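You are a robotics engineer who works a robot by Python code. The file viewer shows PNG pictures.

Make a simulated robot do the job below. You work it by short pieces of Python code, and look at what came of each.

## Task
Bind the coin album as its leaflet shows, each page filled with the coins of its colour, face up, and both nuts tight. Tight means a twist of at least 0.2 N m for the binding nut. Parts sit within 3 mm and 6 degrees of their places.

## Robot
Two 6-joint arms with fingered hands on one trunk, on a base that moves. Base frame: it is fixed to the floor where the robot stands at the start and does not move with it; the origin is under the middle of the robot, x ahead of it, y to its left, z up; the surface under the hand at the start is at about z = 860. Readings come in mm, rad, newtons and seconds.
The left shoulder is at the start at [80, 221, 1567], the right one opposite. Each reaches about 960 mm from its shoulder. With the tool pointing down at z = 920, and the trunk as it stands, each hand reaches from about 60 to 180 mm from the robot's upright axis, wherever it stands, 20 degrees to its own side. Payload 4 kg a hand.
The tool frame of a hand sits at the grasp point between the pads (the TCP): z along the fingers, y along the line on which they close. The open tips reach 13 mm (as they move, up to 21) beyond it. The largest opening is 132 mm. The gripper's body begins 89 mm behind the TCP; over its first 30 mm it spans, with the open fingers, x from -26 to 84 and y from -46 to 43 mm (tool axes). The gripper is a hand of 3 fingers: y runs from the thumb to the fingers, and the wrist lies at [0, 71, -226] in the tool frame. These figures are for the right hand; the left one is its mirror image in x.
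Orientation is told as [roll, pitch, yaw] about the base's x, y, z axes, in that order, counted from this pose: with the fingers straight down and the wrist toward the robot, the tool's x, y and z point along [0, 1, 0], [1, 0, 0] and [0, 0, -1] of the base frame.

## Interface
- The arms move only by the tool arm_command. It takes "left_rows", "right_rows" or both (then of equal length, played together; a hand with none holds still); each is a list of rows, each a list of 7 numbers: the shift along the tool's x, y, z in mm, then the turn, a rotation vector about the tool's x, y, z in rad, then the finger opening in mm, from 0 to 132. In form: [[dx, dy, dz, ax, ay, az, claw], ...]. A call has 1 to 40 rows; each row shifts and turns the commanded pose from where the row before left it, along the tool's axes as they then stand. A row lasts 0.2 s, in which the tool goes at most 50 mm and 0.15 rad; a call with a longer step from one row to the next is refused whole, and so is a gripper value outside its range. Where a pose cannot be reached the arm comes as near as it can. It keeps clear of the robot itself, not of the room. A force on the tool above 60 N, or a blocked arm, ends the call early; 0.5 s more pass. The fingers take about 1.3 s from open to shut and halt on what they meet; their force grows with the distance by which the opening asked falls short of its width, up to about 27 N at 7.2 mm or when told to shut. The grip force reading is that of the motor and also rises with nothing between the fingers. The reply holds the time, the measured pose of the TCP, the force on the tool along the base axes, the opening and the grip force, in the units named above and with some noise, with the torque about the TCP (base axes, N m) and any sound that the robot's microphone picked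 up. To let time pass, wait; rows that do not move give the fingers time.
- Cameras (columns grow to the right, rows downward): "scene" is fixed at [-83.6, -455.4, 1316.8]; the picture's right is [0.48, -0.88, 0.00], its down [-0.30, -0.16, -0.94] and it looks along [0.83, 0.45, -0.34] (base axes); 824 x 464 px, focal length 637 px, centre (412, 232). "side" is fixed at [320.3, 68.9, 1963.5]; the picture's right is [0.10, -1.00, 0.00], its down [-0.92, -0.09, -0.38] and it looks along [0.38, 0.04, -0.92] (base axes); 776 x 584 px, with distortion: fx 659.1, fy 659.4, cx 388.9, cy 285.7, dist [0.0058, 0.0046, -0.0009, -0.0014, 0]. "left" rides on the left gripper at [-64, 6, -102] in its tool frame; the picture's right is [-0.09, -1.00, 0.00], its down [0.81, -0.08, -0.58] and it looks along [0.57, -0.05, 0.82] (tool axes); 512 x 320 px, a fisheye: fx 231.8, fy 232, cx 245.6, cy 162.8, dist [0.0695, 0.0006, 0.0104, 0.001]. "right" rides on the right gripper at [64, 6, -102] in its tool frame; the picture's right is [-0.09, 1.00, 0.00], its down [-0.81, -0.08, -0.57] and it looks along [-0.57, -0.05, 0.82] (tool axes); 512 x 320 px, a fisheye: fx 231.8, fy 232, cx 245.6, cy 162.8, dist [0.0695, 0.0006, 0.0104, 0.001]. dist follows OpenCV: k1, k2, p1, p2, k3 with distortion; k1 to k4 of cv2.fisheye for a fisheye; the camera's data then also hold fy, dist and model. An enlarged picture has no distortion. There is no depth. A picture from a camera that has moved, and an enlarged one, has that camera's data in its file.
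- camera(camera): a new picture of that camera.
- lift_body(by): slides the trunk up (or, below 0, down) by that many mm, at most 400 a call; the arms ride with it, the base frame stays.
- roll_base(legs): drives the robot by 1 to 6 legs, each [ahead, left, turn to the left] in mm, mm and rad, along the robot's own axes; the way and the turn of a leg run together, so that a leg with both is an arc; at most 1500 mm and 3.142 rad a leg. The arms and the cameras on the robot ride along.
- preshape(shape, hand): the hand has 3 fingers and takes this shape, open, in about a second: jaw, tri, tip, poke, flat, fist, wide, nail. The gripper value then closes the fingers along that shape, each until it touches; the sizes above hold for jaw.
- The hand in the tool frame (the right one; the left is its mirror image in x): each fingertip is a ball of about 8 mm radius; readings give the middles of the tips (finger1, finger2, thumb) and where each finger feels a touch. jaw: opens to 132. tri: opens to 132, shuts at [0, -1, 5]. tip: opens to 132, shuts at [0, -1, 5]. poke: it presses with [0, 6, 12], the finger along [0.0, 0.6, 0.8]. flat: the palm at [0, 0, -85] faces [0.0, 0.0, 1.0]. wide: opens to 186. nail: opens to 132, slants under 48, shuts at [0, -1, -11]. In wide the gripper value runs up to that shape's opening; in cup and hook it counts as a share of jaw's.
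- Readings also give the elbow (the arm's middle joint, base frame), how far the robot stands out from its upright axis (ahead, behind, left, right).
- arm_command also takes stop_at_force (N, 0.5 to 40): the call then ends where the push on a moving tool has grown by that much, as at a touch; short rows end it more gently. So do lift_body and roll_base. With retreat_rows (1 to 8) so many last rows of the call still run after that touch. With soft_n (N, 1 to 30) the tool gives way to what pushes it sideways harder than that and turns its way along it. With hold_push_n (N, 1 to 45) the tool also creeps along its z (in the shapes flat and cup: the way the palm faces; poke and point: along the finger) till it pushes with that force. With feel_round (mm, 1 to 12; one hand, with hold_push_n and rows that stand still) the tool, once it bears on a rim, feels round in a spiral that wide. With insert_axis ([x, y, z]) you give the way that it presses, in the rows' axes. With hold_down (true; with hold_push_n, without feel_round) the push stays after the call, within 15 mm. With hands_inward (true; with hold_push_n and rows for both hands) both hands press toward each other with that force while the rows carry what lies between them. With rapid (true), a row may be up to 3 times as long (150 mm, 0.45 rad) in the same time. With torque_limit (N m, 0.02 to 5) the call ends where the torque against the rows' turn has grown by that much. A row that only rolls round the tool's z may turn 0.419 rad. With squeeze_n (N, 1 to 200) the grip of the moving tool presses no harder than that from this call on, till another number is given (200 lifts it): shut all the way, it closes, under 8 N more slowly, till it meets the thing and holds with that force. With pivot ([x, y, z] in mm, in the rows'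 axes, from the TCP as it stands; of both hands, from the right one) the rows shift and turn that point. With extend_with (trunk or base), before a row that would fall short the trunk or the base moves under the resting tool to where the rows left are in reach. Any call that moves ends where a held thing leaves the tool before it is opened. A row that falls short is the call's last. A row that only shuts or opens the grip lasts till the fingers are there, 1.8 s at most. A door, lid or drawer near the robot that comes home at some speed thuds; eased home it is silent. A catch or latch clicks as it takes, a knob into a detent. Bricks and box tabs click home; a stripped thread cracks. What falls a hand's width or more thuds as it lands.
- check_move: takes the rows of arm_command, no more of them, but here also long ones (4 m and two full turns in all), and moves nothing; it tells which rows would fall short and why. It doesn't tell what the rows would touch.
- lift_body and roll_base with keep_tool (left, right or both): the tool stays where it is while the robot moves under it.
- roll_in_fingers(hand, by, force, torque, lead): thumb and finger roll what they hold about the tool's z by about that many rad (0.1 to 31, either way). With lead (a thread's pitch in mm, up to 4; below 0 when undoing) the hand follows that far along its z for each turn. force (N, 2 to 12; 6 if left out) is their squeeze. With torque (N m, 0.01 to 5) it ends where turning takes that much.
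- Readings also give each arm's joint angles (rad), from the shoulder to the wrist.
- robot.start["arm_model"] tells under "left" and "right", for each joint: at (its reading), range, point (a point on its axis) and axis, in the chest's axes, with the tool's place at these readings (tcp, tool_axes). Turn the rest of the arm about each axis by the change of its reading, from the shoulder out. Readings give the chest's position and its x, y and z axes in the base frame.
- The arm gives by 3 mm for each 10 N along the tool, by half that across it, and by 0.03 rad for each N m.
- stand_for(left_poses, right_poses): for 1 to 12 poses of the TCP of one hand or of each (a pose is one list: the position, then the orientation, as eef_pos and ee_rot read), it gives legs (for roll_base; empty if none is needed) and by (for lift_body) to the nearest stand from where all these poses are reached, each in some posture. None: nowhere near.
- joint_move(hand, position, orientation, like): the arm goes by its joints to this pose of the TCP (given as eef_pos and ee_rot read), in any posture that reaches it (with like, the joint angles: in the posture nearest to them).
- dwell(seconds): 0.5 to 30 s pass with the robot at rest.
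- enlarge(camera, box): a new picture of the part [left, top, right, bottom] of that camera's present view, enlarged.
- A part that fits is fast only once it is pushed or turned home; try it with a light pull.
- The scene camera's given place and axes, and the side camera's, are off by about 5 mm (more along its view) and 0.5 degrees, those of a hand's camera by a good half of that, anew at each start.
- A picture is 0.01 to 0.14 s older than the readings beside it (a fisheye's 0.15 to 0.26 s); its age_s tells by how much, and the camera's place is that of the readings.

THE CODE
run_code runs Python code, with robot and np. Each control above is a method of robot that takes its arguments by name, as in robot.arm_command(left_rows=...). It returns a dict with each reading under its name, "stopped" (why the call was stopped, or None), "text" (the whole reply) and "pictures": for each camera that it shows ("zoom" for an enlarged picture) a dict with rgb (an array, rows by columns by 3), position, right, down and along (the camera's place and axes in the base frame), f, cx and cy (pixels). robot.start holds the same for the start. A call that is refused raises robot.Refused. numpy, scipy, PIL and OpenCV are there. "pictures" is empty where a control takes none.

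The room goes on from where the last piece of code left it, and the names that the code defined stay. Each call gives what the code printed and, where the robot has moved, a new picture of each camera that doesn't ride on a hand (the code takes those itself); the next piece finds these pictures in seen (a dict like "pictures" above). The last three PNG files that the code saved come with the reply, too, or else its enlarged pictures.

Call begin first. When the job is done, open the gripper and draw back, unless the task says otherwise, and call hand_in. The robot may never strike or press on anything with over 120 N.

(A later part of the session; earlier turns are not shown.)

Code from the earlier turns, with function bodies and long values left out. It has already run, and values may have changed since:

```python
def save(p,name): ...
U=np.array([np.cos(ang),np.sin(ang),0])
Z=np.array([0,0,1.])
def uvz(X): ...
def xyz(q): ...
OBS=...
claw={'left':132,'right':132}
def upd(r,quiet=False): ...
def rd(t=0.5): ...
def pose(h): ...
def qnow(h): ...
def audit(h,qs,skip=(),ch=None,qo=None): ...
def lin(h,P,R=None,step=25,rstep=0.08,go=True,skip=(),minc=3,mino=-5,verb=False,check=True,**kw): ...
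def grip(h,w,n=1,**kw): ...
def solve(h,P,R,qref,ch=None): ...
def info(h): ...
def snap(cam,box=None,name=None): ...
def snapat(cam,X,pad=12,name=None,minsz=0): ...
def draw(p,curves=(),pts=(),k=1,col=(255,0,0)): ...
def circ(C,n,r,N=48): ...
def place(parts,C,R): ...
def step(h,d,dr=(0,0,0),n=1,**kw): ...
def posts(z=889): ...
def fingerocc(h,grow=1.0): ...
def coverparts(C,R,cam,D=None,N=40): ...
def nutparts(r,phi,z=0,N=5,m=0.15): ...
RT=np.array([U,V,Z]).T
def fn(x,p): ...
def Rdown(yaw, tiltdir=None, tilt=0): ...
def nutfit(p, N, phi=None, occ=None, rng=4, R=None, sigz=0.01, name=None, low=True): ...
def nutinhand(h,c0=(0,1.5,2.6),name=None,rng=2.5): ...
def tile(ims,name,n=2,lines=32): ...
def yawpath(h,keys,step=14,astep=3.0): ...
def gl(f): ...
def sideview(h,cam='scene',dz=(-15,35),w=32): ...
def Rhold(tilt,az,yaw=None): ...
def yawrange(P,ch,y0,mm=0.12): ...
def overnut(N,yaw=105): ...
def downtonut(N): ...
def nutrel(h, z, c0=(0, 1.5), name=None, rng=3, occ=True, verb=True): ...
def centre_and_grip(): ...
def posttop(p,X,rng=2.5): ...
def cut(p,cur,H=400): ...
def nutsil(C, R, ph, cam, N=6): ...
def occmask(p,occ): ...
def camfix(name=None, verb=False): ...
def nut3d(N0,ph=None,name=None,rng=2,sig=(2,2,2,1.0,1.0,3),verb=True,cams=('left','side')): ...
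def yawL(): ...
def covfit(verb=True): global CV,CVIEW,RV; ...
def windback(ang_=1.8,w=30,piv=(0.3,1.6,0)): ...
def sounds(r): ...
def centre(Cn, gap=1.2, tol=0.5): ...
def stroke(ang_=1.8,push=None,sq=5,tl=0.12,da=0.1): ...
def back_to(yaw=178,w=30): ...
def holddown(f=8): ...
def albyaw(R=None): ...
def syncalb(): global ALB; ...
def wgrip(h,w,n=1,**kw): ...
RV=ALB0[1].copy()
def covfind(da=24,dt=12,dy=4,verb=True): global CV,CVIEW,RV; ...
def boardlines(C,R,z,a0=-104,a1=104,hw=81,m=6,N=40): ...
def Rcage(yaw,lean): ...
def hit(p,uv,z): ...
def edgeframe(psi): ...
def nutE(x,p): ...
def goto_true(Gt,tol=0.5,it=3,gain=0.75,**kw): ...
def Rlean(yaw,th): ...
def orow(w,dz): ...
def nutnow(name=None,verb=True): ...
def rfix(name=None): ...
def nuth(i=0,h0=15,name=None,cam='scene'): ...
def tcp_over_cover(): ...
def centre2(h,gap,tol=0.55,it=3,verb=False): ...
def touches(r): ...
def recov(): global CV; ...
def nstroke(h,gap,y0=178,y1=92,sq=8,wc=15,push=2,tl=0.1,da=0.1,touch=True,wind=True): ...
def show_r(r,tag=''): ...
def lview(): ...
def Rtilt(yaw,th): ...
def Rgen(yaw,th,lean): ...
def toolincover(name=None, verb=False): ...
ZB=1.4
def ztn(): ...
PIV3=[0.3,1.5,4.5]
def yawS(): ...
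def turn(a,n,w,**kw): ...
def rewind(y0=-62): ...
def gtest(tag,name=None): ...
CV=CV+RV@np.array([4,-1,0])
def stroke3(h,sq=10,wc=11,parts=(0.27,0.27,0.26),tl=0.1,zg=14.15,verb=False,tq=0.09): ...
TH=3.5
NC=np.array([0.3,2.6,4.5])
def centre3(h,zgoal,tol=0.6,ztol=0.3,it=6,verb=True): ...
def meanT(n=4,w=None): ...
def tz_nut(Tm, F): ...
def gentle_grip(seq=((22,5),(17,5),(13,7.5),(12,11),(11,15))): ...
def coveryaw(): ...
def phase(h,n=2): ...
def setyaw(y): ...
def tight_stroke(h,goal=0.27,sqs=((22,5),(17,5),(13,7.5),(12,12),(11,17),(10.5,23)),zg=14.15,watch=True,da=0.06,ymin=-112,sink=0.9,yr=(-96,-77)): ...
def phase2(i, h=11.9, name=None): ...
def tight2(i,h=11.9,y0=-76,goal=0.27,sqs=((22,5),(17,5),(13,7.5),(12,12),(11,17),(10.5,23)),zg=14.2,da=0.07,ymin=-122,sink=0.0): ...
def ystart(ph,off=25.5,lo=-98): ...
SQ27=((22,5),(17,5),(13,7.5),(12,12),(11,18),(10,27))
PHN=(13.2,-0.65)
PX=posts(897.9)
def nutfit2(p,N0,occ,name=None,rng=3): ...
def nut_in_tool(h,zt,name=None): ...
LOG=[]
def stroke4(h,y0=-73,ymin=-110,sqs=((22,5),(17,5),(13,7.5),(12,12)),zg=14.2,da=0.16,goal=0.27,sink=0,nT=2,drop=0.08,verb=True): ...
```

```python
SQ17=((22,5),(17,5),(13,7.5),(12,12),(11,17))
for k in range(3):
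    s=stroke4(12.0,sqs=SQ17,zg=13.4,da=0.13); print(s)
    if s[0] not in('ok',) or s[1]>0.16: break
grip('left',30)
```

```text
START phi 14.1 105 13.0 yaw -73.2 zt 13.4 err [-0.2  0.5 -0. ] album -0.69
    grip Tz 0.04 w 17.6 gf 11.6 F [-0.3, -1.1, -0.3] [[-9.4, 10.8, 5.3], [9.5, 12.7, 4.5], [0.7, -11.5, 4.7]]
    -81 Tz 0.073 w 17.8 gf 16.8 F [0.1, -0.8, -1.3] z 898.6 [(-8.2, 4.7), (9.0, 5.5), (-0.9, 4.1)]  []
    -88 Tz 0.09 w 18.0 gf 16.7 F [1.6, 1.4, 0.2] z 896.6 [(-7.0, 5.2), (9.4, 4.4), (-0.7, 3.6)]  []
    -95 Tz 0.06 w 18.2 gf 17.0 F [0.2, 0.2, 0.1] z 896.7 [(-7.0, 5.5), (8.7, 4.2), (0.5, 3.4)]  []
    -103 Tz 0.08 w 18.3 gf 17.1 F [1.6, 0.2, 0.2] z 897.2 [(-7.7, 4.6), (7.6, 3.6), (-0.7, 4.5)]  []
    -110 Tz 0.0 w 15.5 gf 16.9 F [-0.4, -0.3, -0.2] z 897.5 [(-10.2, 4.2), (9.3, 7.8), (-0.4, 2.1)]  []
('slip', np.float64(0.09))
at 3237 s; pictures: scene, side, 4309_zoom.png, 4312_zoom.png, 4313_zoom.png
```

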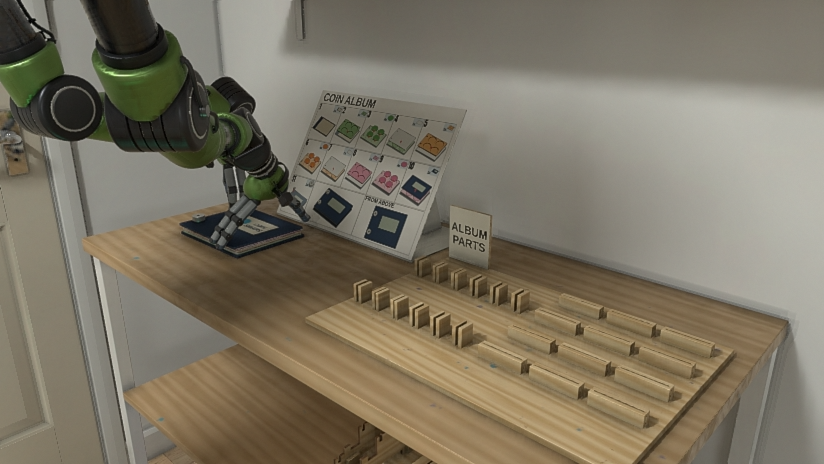

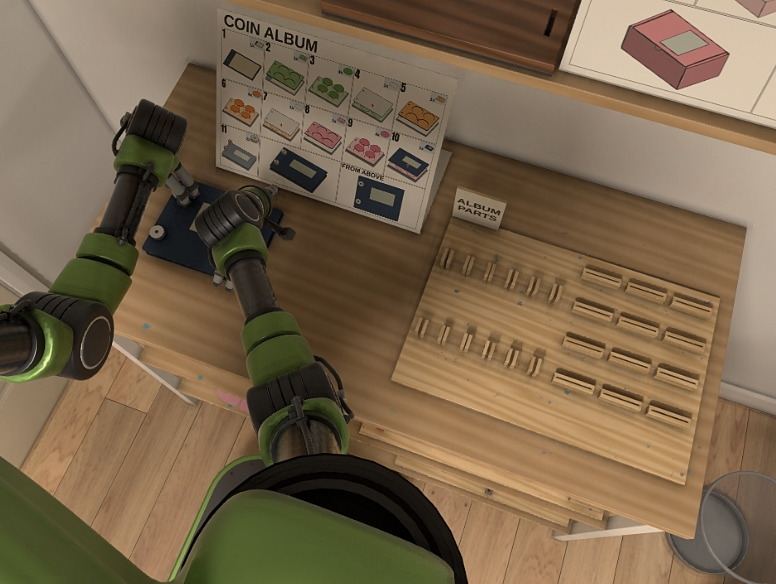

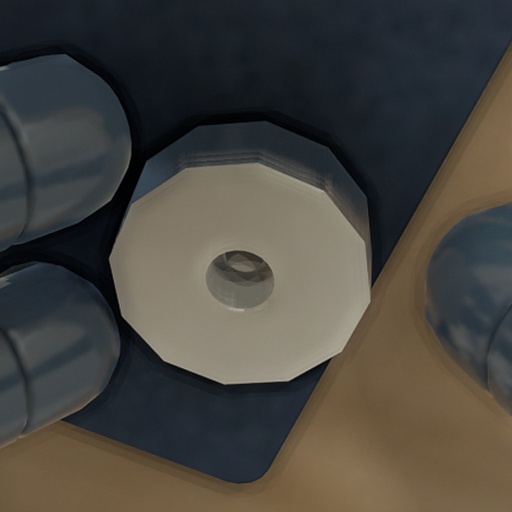

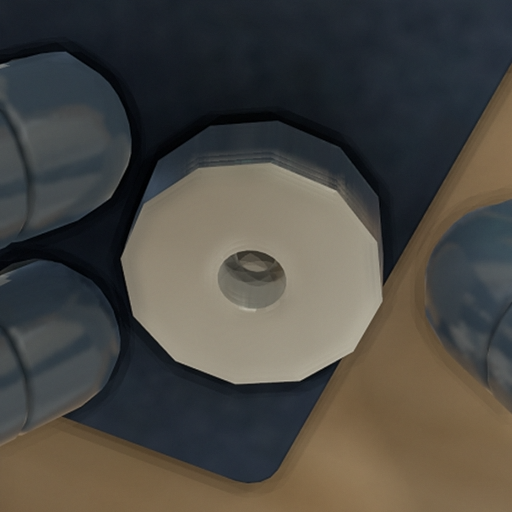

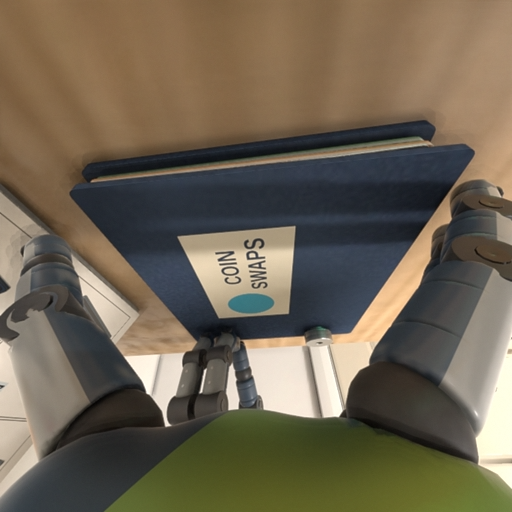

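```python
for k in range(4):
    s=stroke4(11.95,y0=-74,ymin=-104,sqs=SQ17,zg=13.7,da=0.13,drop=0.1); print(s)
    if s[0] not in('ok',) or s[1]>0.16: break
grip('left',30)
```

```text
START phi 1.6 102 2.0 yaw -74.2 zt 13.8 err [-0.4 -0.6 -0.1] album -0.64
    grip Tz 0.037 w 17.8 gf 17.0 F [1.0, -0.1, -0.4] [[-7.8, 12.0, 4.3], [6.4, 13.1, 4.8], [1.3, -8.9, 2.6]]
    -81 Tz 0.107 w 17.8 gf 17.2 F [2.1, 0.6, 1.1] z 897.1 [(-8.5, 3.3), (7.9, 4.6), (1.2, 2.9)]  []
    -89 Tz 0.097 w 17.8 gf 17.0 F [0.0, -0.2, 0.8] z 897.0 [(-8.1, 3.8), (7.7, 5.2), (0.4, 1.9)]  []
    -96 Tz 0.12 w 17.8 gf 16.8 F [-0.1, -0.4, 0.5] z 897.1 [(-8.5, 4.0), (6.1, 5.2), (0.4, 2.4)]  []
    -104 Tz 0.103 w 17.8 gf 16.9 F [-0.1, -1.6, 0.2] z 897.0 [(-8.6, 3.7), (7.7, 5.7), (1.4, 3.3)]  []
('ok', np.float64(0.12))
START phi 1.9 101 3.2 yaw -74.3 zt 13.5 err [ 0.3 -0.   0.2] album -0.45
    grip Tz -0.027 w 20.1 gf 11.7 F [-0.1, 0.3, 1.0] [[-7.8, 12.1, 4.5], [9.5, 12.1, 4.5], [-0.1, -10.4, 4.5]]
    -82 Tz 0.0 w 19.1 gf 16.9 F [1.6, 1.3, -1.1] z 895.7 [(-6.5, 4.9), (10.1, 4.0), (-1.5, 3.1)]  []
    -89 Tz 0.08 w 18.7 gf 16.4 F [1.3, -0.7, -0.2] z 897.4 [(-7.4, 3.8), (8.4, 3.6), (-1.4, 2.8)]  []
    -96 Tz 0.123 w 18.7 gf 17.1 F [1.3, 0.5, 0.0] z 897.5 [(-7.1, 3.9), (7.4, 4.8), (-0.6, 2.5)]  []
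    -104 Tz 0.11 w 18.6 gf 17.1 F [0.8, -1.4, 0.0] z 897.5 [(-8.8, 4.0), (8.4, 3.8), (-0.5, 3.7)]  []
('ok', np.float64(0.123))
START phi 23.4 96 23.3 yaw -74.3 zt 13.9 err [ 0.  -0.  -0.2] album -0.08
    grip Tz 0.047 w 20.1 gf 17.0 F [-0.7, -0.8, -0.5] [[-8.7, 10.7, 3.5], [9.1, 12.9, 4.7], [1.5, -10.0, 3.0]]
    -81 Tz 0.097 w 20.0 gf 16.8 F [0.5, -0.1, 0.2] z 897.4 [(-8.1, 3.6), (8.8, 4.9), (0.8, 3.8)]  []
    -89 Tz 0.043 w 19.8 gf 17.5 F [1.9, -0.4, -0.4] z 897.6 [(-8.7, 4.2), (9.1, 3.8), (-1.3, 2.9)]  []
    -96 Tz 0.077 w 19.4 gf 17.6 F [1.6, 0.7, 0.0] z 897.7 [(-7.3, 4.7), (7.5, 4.2), (-1.0, 3.3)]  []
    -104 Tz 0.017 w 16.2 gf 17.2 F [-0.9, 2.7, 9.4] z 901.6 [(-7.4, 14.9), (7.2, 13.4), (1.2, 7.5)]  []
('riding', np.float64(0.097))
at 3295 s; pictures: scene, side, 4416_zoom.png, 4419_zoom.png, 4420_zoom.png
```

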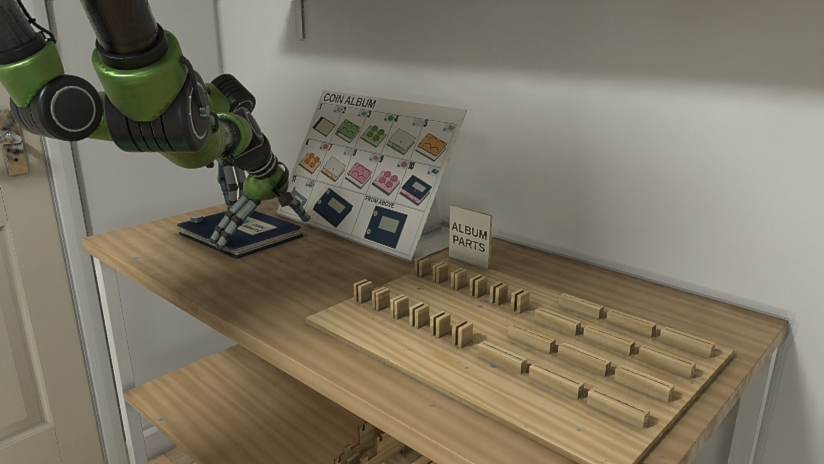

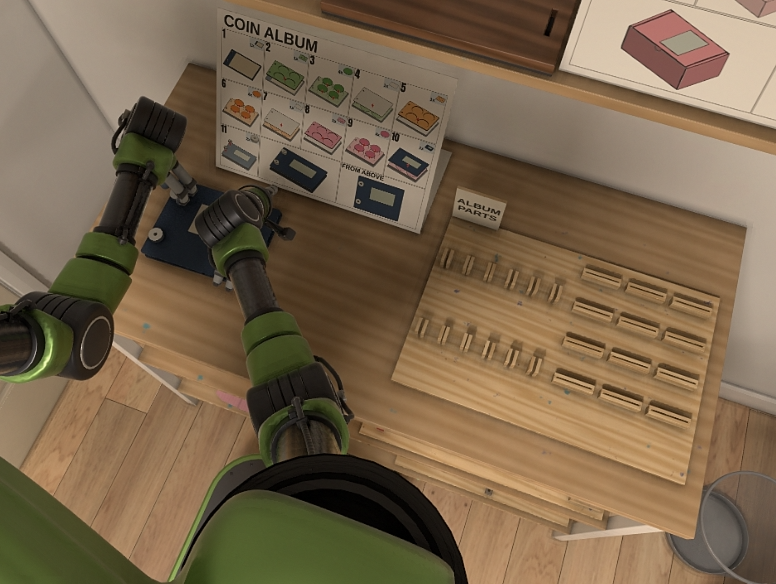

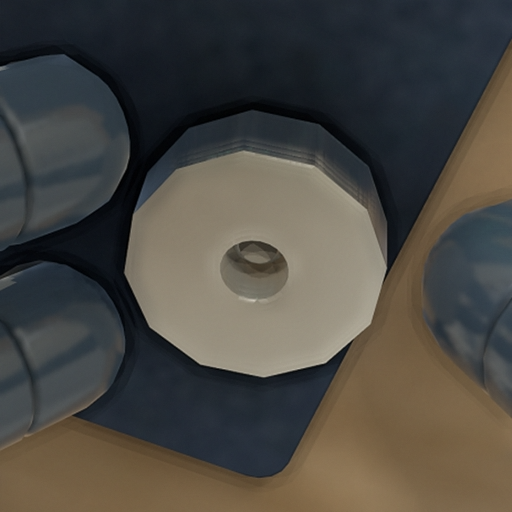

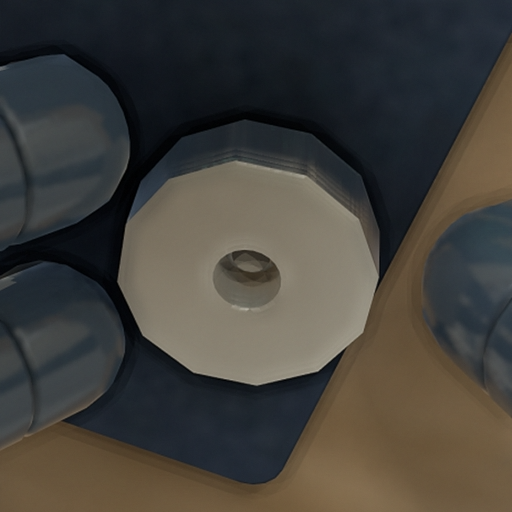

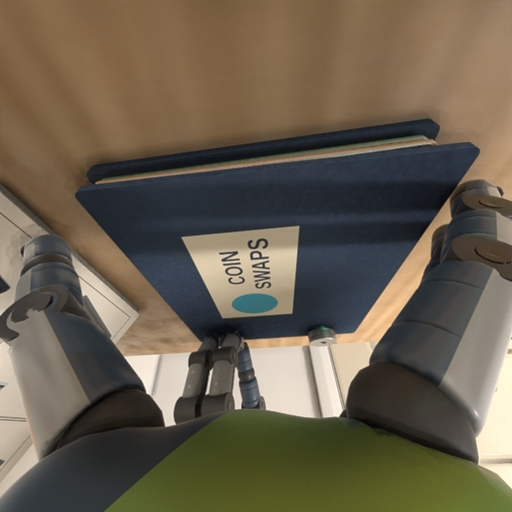

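```python
def phase3(i,h=11.9,name=None):
    grip('left',32); r=step('left',Z*max(0,24-ztn()),n=3); rd()
    if abs(yawS()+88)>6: a=np.radians(yawS()+88); turn(a,max(2,int(np.ceil(abs(a)/0.13))),32); rd()
    _,ph,inl=nut_in_tool(h,ztn(),name); print('PHASE',round(ph,1),inl); return ph
phF=phase3(1,name='a.png')
CV=CV-U*3; p=covfind(6,6,2); covfit(); syncalb(); PX=posts(897.9)
P,R=pose('right'); print('cage TCP in cover',RV.T@(P-CV)); print(nuth(0,11.8,None,'right'))
p=snap('right'); X,Tn=place(coverparts(CV,RV,p['position']),CV,RV); save(draw(p,[X],k=2),'b.png')
p=snapat('side',circ(posts(894.7)[0],Z,20),1); N,ph,inf=nutfit2(p,posts(894.7)[0],None,'c.png'); print('near nut phase',np.degrees(ph),inf,PHN)
```

```text
PHASE 26.9 103
  cover [704.97 643.47] yaw 1.44 23 0.03
  cover [705.   643.57] yaw 1.45 23 0.02
cage TCP in cover [67.78 13.08 -8.82]
(11.85, -0.94, array([0. , 4.7]), 30, 44)
near nut phase 14.652532878201367 {'inl': 104} (13.2, -0.65)
at 3299 s; pictures: scene, side, a.png, b.png, c.png
```

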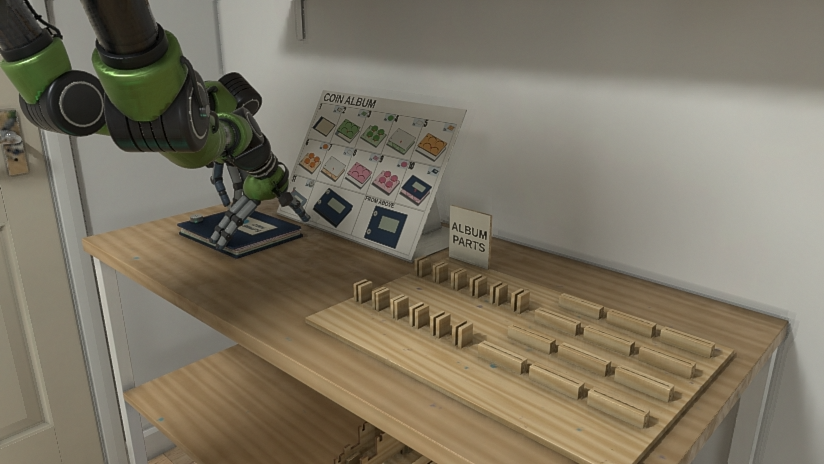

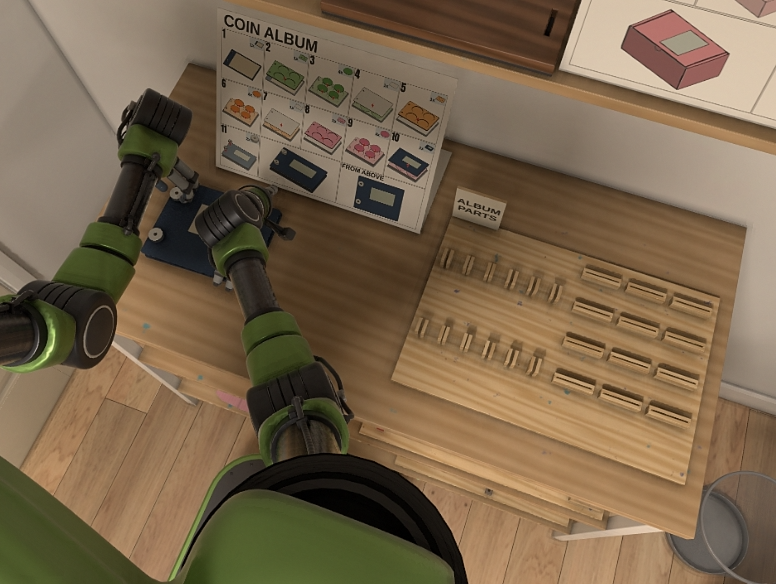

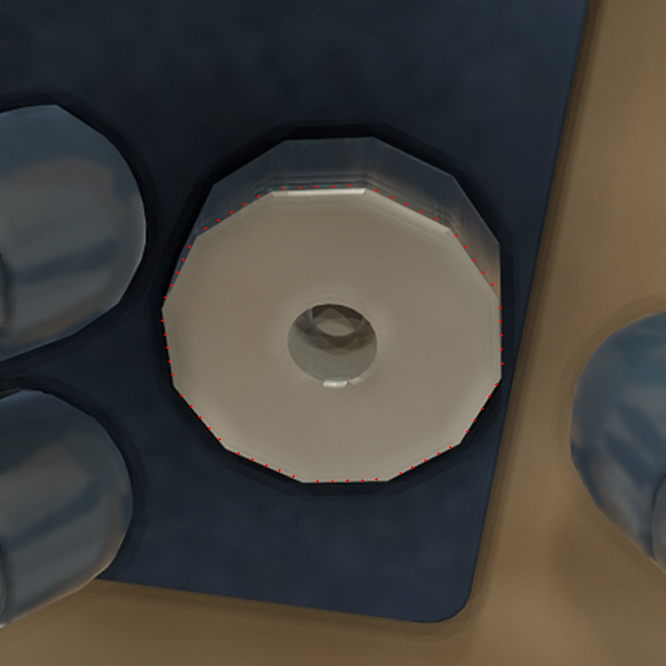

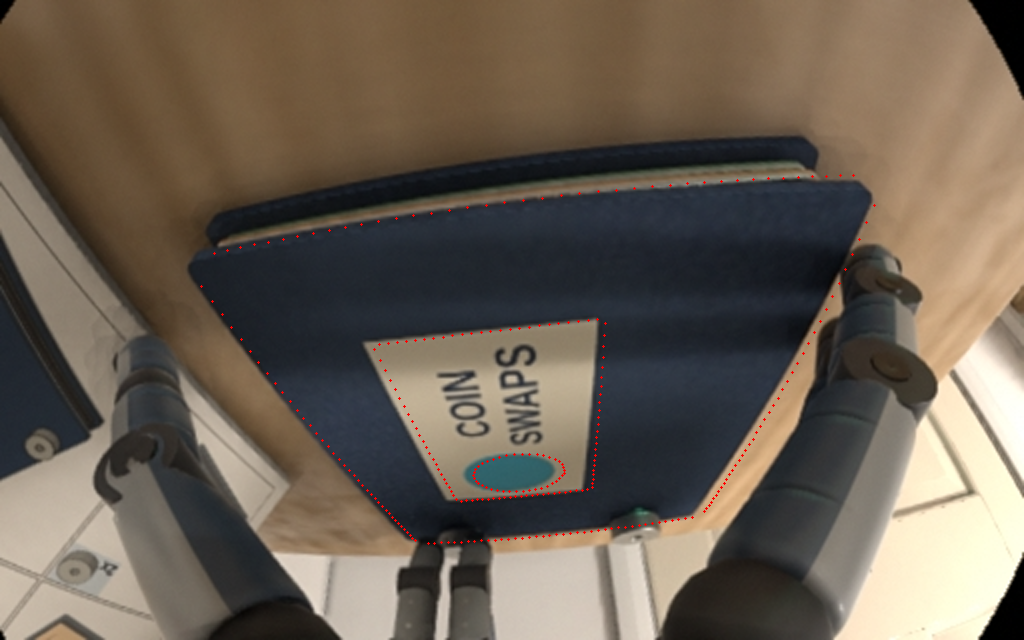

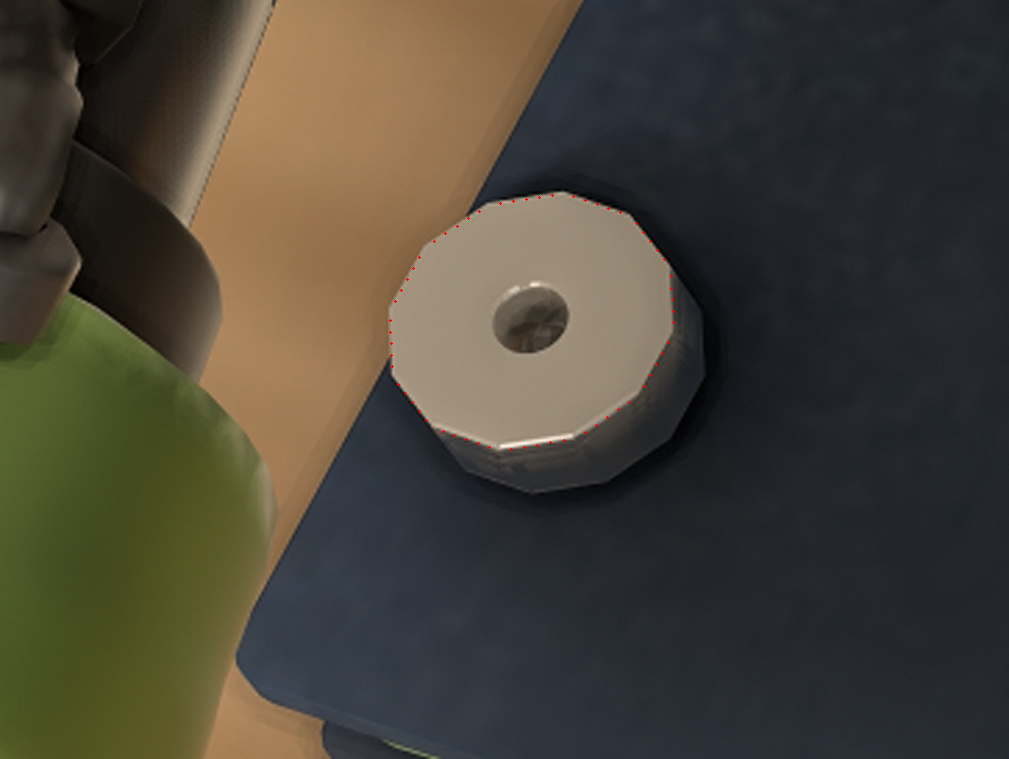

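```python
import inspect
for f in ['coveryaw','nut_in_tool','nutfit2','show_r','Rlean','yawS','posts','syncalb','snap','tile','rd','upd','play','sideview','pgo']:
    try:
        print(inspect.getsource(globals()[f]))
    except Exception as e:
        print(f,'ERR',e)
r=rd()
print(r['text'] if isinstance(r,dict) else r)
from PIL import Image
ims=[robot.camera(camera=c)['pictures'][c]['rgb'] for c in ('side','scene','left','right')]
Image.fromarray(ims[0]).save('s1.png'); Image.fromarray(ims[1]).save('s2.png'); Image.fromarray(np.hstack([ims[2],ims[3]])).save('s3.png')
```

```text
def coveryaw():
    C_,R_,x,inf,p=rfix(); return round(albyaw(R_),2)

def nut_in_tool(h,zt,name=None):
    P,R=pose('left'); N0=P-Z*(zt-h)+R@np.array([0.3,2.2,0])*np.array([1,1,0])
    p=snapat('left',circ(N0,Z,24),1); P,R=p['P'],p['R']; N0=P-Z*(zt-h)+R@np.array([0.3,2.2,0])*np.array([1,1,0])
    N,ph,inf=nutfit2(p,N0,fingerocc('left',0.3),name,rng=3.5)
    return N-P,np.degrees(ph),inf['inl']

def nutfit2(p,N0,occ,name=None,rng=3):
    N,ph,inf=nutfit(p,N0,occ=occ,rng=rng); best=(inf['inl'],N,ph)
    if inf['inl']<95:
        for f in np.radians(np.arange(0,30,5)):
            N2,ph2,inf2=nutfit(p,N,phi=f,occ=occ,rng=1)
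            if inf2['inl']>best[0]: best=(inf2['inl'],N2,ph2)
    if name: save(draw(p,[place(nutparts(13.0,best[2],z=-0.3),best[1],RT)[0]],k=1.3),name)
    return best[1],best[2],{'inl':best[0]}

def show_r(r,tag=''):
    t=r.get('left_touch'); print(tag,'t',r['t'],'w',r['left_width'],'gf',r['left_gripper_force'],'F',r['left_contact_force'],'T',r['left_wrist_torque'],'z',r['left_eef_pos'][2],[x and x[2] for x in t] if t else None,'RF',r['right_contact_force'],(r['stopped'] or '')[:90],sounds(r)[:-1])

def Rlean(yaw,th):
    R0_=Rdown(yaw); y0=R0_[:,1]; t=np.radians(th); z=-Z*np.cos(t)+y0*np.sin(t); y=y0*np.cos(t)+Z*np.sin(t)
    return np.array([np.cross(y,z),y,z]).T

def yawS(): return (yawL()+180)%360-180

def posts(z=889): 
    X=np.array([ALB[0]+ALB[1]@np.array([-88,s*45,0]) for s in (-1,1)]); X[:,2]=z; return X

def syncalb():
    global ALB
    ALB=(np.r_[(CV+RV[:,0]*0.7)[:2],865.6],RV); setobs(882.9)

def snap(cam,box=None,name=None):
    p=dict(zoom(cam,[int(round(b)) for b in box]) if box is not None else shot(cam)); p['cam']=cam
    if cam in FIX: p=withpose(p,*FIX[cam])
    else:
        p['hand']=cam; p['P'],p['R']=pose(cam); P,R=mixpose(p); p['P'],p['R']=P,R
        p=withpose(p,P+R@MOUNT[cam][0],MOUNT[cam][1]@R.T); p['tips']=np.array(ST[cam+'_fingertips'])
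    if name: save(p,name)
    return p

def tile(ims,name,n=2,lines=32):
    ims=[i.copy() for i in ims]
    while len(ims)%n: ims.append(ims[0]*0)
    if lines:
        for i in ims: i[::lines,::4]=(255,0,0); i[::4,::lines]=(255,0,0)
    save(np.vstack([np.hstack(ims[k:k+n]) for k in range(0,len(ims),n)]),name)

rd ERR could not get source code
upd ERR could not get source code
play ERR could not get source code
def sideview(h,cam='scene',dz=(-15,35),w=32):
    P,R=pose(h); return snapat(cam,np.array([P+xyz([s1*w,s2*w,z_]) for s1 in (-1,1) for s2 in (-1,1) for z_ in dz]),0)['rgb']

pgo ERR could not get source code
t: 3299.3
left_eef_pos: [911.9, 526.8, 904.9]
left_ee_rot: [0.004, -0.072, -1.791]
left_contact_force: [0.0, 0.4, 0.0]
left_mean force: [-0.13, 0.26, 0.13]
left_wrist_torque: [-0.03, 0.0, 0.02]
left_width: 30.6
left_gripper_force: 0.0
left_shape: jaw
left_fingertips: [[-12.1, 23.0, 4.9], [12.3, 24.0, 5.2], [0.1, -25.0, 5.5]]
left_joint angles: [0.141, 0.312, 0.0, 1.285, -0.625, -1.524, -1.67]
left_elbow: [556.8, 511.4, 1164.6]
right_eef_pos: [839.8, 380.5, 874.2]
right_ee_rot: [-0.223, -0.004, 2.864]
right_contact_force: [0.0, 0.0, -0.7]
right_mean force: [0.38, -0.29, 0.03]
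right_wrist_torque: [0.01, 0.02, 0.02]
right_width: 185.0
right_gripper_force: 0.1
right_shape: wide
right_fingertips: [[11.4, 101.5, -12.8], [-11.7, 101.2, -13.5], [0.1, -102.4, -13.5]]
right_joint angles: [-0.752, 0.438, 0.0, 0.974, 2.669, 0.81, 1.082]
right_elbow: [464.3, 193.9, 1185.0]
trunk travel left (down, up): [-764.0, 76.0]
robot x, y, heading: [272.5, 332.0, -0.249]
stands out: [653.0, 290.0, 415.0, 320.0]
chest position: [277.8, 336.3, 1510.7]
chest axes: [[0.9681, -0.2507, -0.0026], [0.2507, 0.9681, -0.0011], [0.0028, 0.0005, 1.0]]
at 3299 s; pictures: scene, side, s1.png, s2.png, s3.png
```

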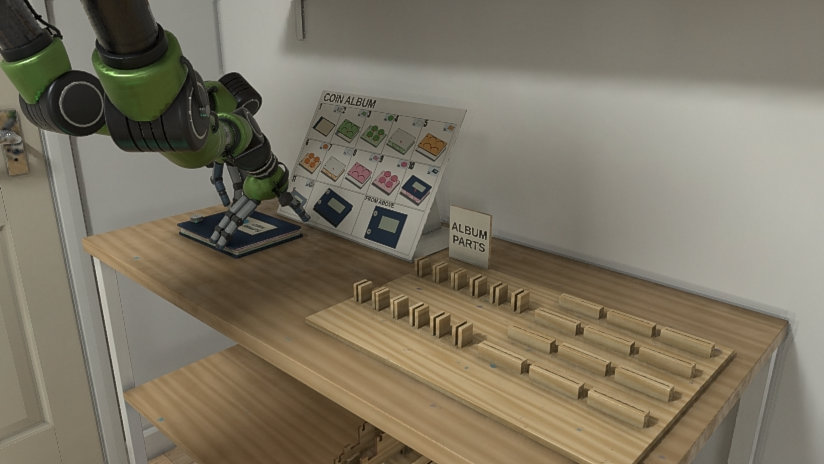

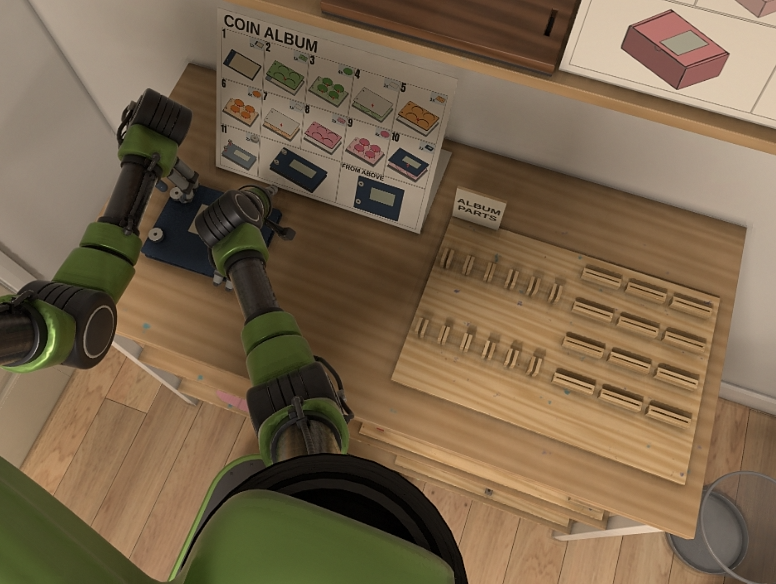

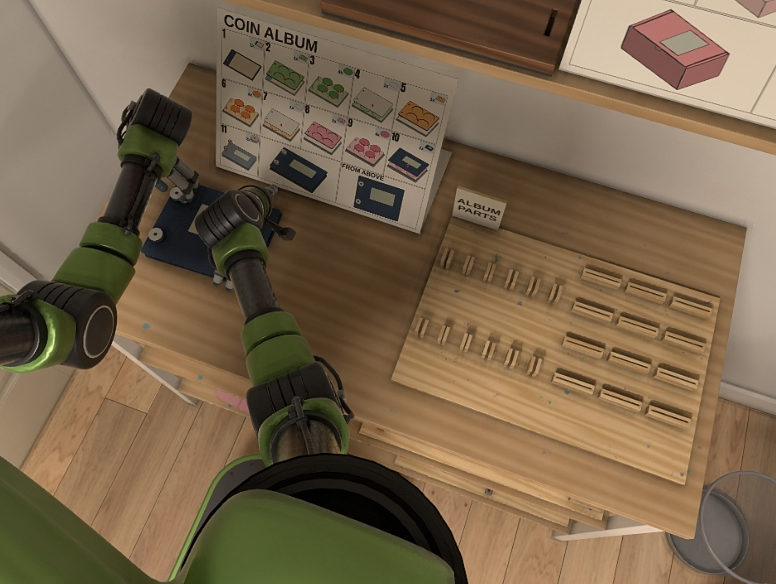

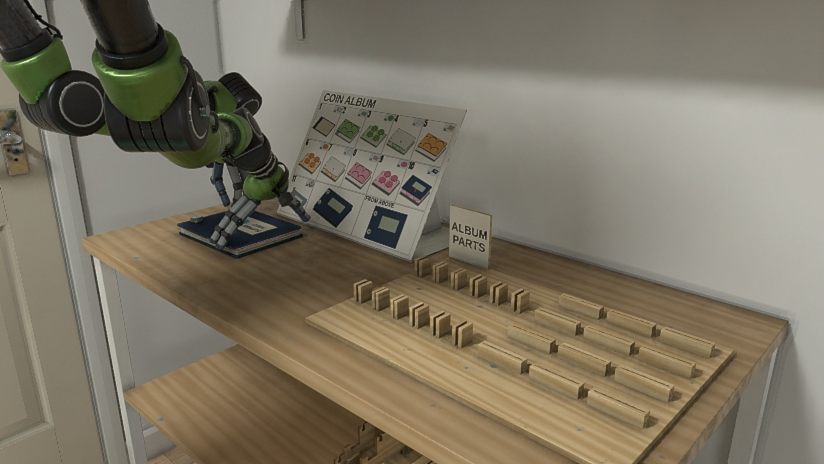

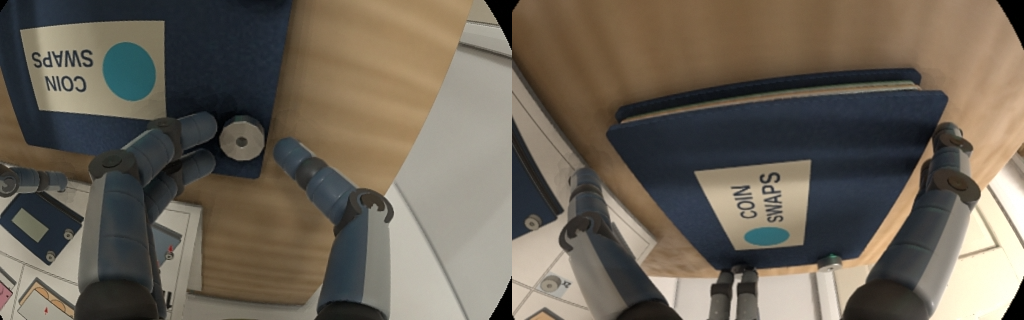

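```python
print(claw, TH, NC, ZB, PIV3)
r=step('right',-U*11,n=4); rd()
C_,R_,x,inf,p=rfix(); print(uvz(C_),albyaw(R_),inf)
save(p,'a.png')
print('ztn',ztn(),'yaw',yawS(), uvz(pose('left')[0]))
```

```text
{'left': 32, 'right': 185} 3.5 [0.3 2.6 4.5] 1.4 [0.3, 1.5, 4.5]
[708.93 643.93 882.97] 0.4141087225089256 {'inl': 263, 'n': 316, 'med': 0.16, 'sd': array([0.11, 0.09, 0.1 , 0.09, 0.08, 0.12])}
ztn 20.6 yaw -88.31674110793045 [753.53 735.72 904.9 ]
at 3301 s; pictures: scene, side, a.png
```

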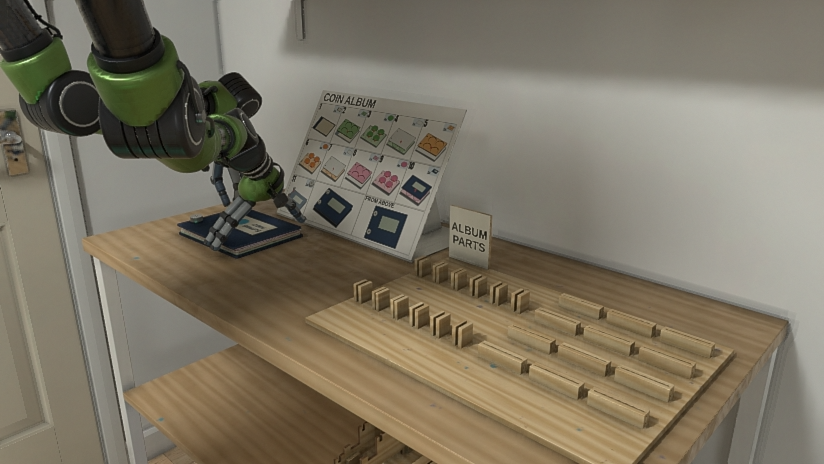

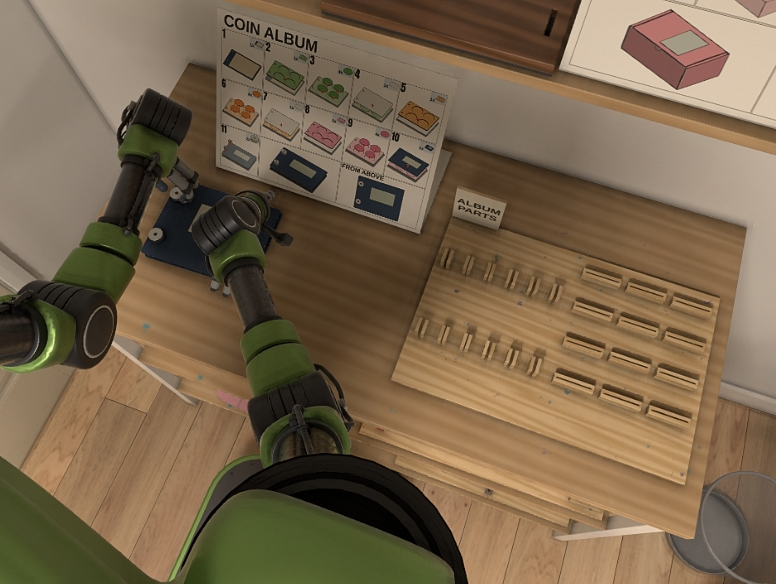

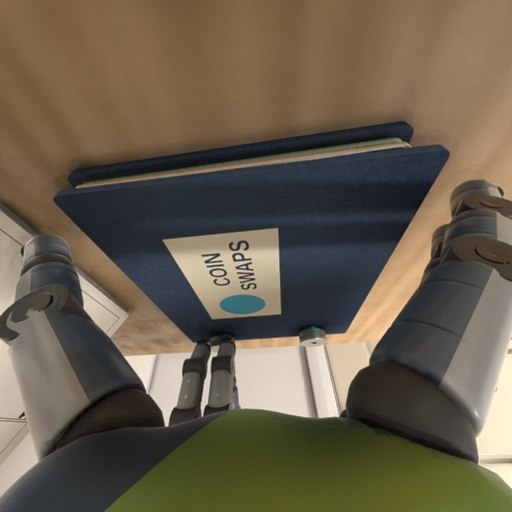

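```python
CV=np.r_[C_[:2],882.9]; RV=R_.copy() if False else RV
print(RV.round(3)); print(R_.round(3))
print(SQ17,SQ27)
print([ (j['range']) for j in robot.start['arm_model']['left']['joints']] if 'joints' in robot.start['arm_model']['left'] else robot.start['arm_model']['left'].keys())
ax=pose('left')[1].T@(-Z)
for y in (-60,-66,-120,-130):
    a=np.radians(yawS()-y); n=int(np.ceil(abs(a)/0.1))
    print(y, robot.check_move(left_rows=[[0,0,0,*map(float,ax*a/n),32]]*n)['text'][:300])
for l in LOG[-8:]: print(round(l[0],1),round(l[1],1),[(round(a),round(b,2)) for a,b in l[2]])
```

```text
[[-0.22  0.97 -0.  ]
 [-0.97 -0.22 -0.  ]
 [-0.    0.    1.  ]]
[[-0.24  0.97  0.  ]
 [-0.97 -0.24  0.  ]
 [ 0.   -0.    1.  ]]
((22, 5), (17, 5), (13, 7.5), (12, 12), (11, 17)) ((22, 5), (17, 5), (13, 7.5), (12, 12), (11, 18), (10, 27))
dict_keys(['at', 'range', 'point', 'axis', 'slides', 'tcp', 'tool_axes'])
-60 every row is in reach
left fingertips at the last pose, as now bent (base frame): [[908.0, 501.0, 901.0], [931.0, 507.0, 901.0], [906.0, 551.0, 897.0]]
-66 every row is in reach
left fingertips at the last pose, as now bent (base frame): [[905.0, 502.0, 901.0], [929.0, 505.0, 901.0], [909.0, 551.0, 897.0]]
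-120 every row is in reach
left fingertips at the last pose, as now bent (base frame): [[888.0, 519.0, 901.0], [905.0, 501.0, 901.0], [930.0, 545.0, 897.0]]
-130 every row is in reach
left fingertips at the last pose, as now bent (base frame): [[887.0, 523.0, 901.0], [900.0, 503.0, 901.0], [933.0, 541.0, 897.0]]
28.5 -73.4 [(-82, np.float64(0.04)), (-92, np.float64(0.02)), (-101, np.float64(0.02)), (-110, np.float64(0.02))]
23.2 -72.9 [(-82, np.float64(0.03)), (-91, np.float64(0.02)), (-101, np.float64(0.02)), (-110, np.float64(0.02))]
26.5 -73.2 [(-82, np.float64(0.03)), (-92, np.float64(0.02)), (-101, np.float64(0.05)), (-110, np.float64(0.03))]
18.3 -73.2 [(-82, np.float64(0.05)), (-91, np.float64(0.03)), (-101, np.float64(0.06)), (-110, np.float64(0.07))]
14.1 -73.2 [(-81, np.float64(0.07)), (-88, np.float64(0.09)), (-95, np.float64(0.06)), (-103, np.float64(0.08)), (-110, np.float64(0.0))]
1.6 -74.2 [(-81, np.float64(0.11)), (-89, np.float64(0.1)), (-96, np.float64(0.12)), (-104, np.float64(0.1))]
1.9 -74.3 [(-82, np.float64(0.0)), (-89, np.float64(0.08)), (-96, np.float64(0.12)), (-104, np.float64(0.11))]
23.4 -74.3 [(-81, np.float64(0.1)), (-89, np.float64(0.04)), (-96, np.float64(0.08)), (-104, np.float64(0.02))]
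at 3301 s; pictures: scene, side
```

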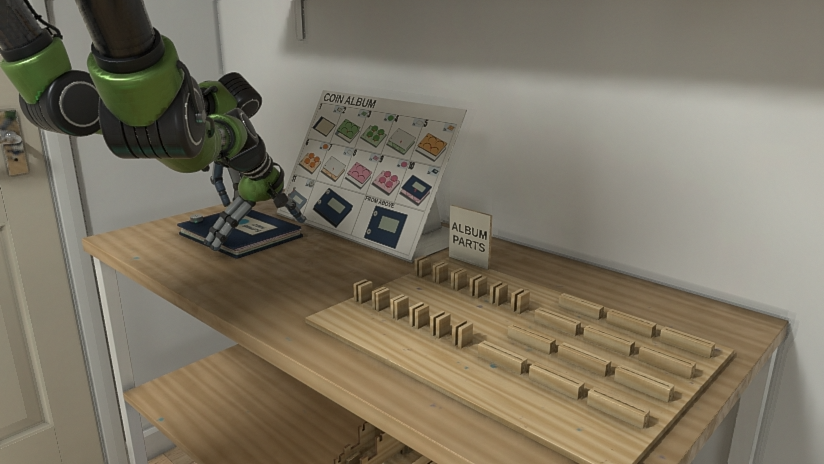

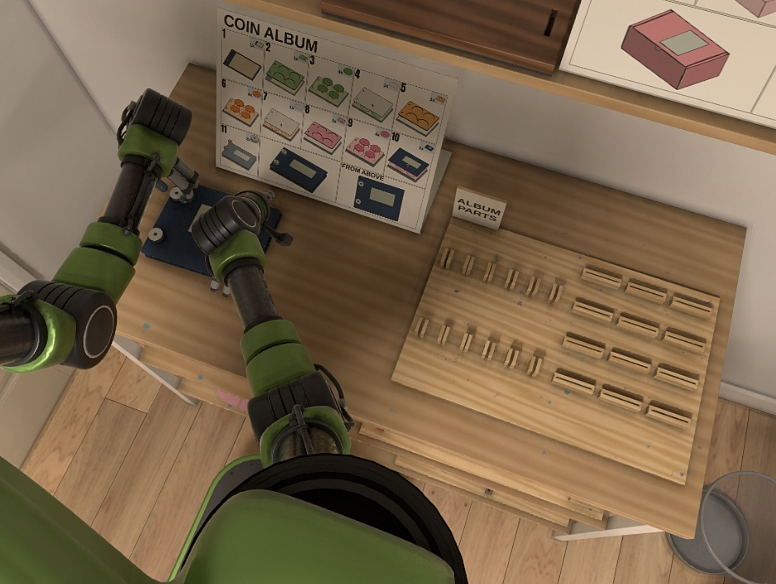

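```python
def flatR(R):
    x=R[:,0].copy(); x[2]=0; x/=np.linalg.norm(x); return np.array([x,np.cross(Z,x),Z]).T
def refix():
    global CV,RV
    C_,R_,x,inf,p=rfix(); CV=np.r_[C_[:2],882.9]; RV=flatR(R_); syncalb(); print('  album',uvz(CV)[:2].round(1),round(albyaw(RV),2),inf['inl'])
refix()
res=stroke4(11.9,y0=-64,ymin=-112,sqs=SQ17,zg=13.0,da=0.12,goal=0.27,sink=0.5,nT=2,drop=0.08); print(res)
save(snap('left',[170,85,320,235]),'a.png')
```

```text
album [708.9 643.9] 0.41 267
START phi 27.1 105 27.4 yaw -63.9 zt 12.9 err [-0.4 -0.2  0.1] album 0.41
soft t 3315.4 w 11.8 gf 4.4 F [2.6, -0.9, 1.3] T [-0.08, 0.01, 0.02] z 897.9 [5.2, 4.9, 3.8] RF [-0.2, 0.5, -1.3]  []
('soft', 0)
at 3315 s; pictures: scene, side, a.png
```

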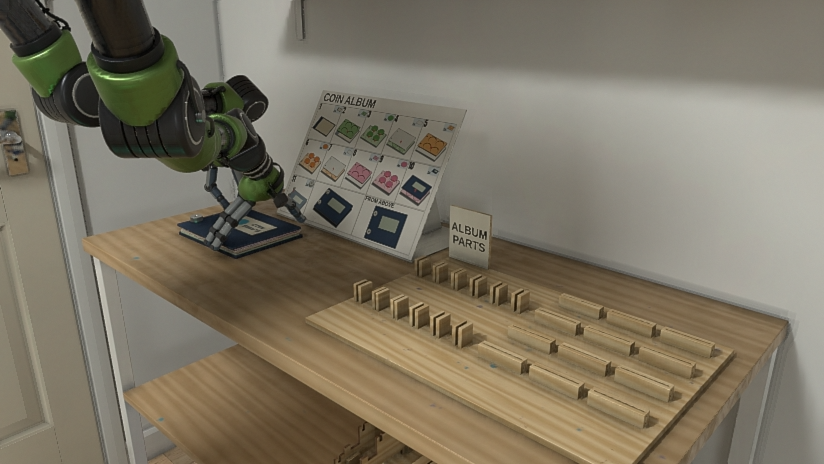

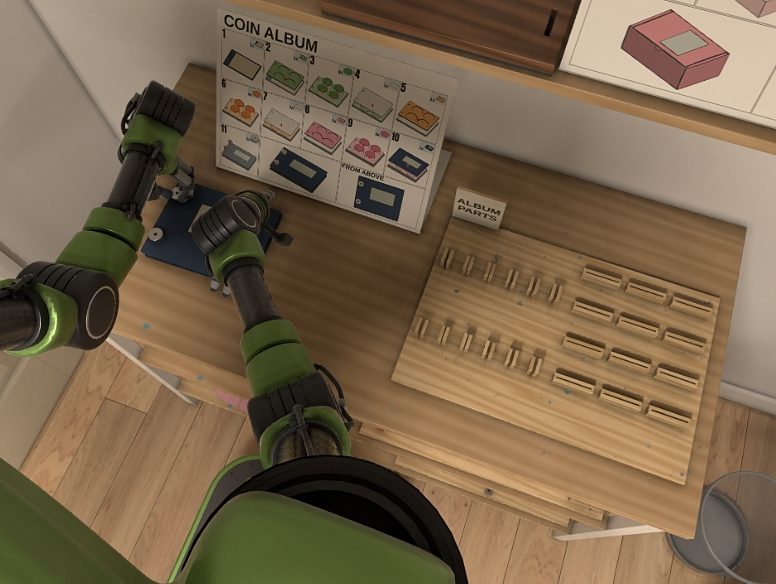

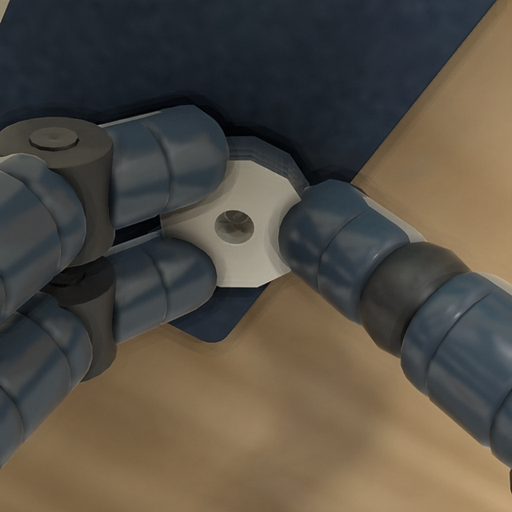

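```python
grip('left',30); ph=phase3(1,name='a.png'); refix()
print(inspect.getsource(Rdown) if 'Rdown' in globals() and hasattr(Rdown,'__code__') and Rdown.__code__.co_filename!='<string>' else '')
```

```text
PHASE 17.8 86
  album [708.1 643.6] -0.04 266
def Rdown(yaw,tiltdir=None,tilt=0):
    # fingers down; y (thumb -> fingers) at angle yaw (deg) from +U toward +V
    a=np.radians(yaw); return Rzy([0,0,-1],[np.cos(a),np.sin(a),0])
at 3320 s; pictures: scene, side, a.png
```

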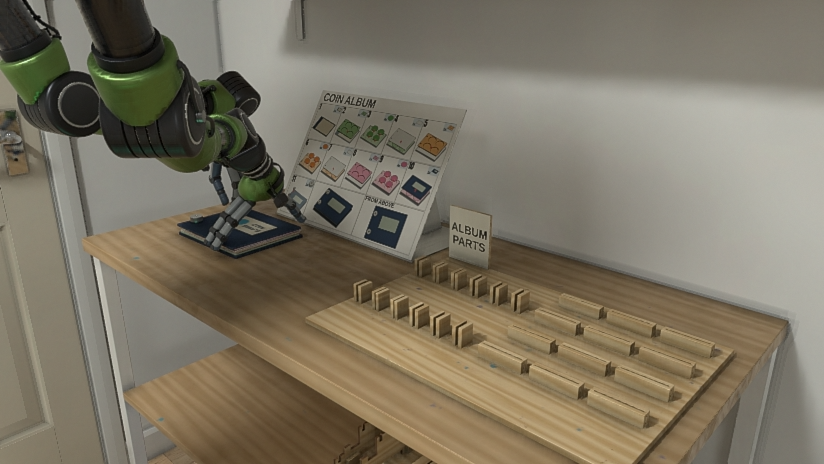

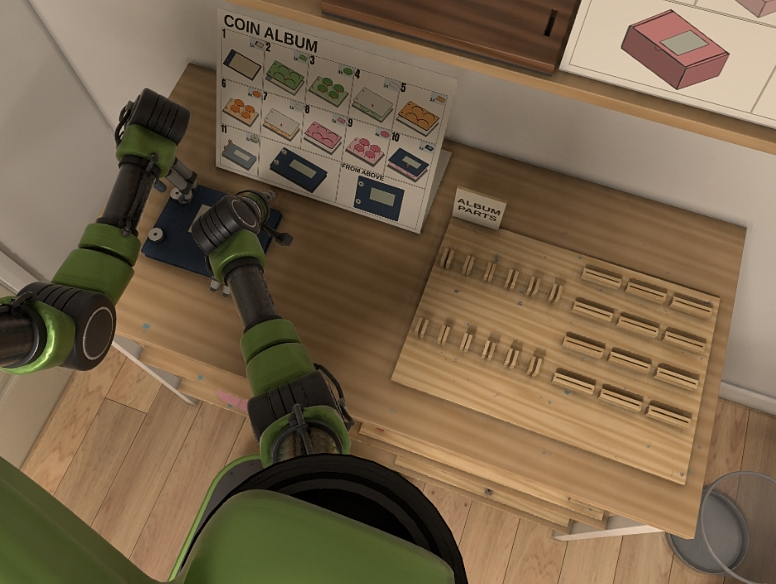

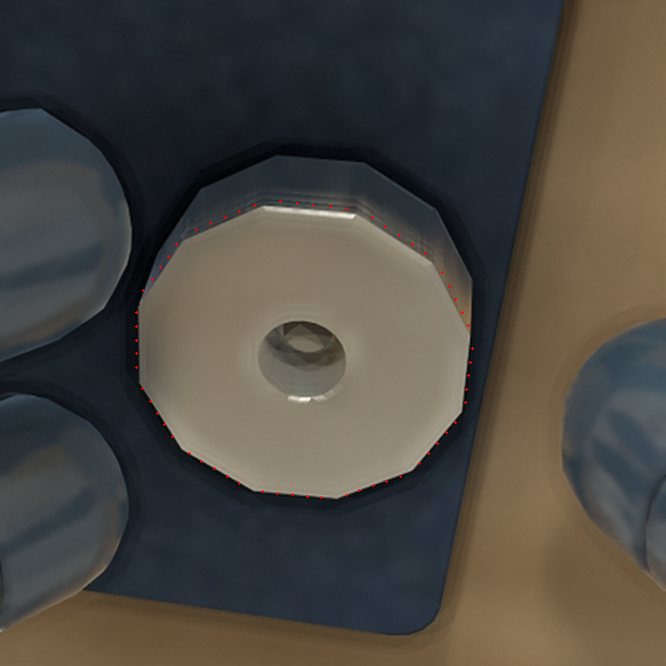

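```python
res=stroke4(11.9,y0=-75,ymin=-116,sqs=SQ17,zg=13.0,da=0.12,goal=0.27,sink=0.5,nT=2,drop=0.08); print(res)
im1=snap('left',[170,85,320,235])['rgb']
grip('left',30); ph=phase3(1); refix(); save(im1,'a.png')
```

```text
START phi 17.7 78 17.3 yaw -75.0 zt 13.3 err [-0.4 -0.2 -0.3] album -0.05
    grip Tz 0.073 w 18.8 gf 17.5 F [1.3, 0.7, 0.2] [[-8.3, 12.1, 4.8], [6.9, 13.3, 5.1], [1.1, -10.0, 2.7]]
    -81 Tz 0.153 w 19.1 gf 17.0 F [1.0, -1.6, 0.7] z 895.7 [(-8.8, 5.0), (7.2, 4.8), (1.4, 2.7)]  []
    -88 Tz 0.153 w 19.1 gf 17.3 F [1.3, 0.1, 0.8] z 895.7 [(-9.4, 5.0), (7.9, 5.5), (1.0, 2.6)]  []
    -95 Tz 0.167 w 19.1 gf 16.6 F [2.1, 1.0, 0.7] z 895.7 [(-8.9, 5.4), (8.2, 5.2), (1.8, 2.7)]  []
    -102 Tz 0.15 w 19.1 gf 17.2 F [1.3, 0.0, -0.5] z 897.5 [(-9.3, 4.6), (7.6, 5.9), (2.6, 4.0)]  []
    -109 Tz 0.177 w 19.5 gf 17.1 F [2.6, -1.8, 0.3] z 897.3 [(-9.0, 4.9), (7.5, 3.4), (1.9, 2.7)]  []
    -116 Tz 0.197 w 18.0 gf 17.5 F [1.5, -0.6, 0.5] z 897.7 [(-10.0, 3.6), (8.1, 7.1), (0.7, 1.4)]  []
('ok', np.float64(0.197))
PHASE 16.8 86
  album [706.6 643.2] -0.23 264
at 3347 s; pictures: scene, side, a.png
```

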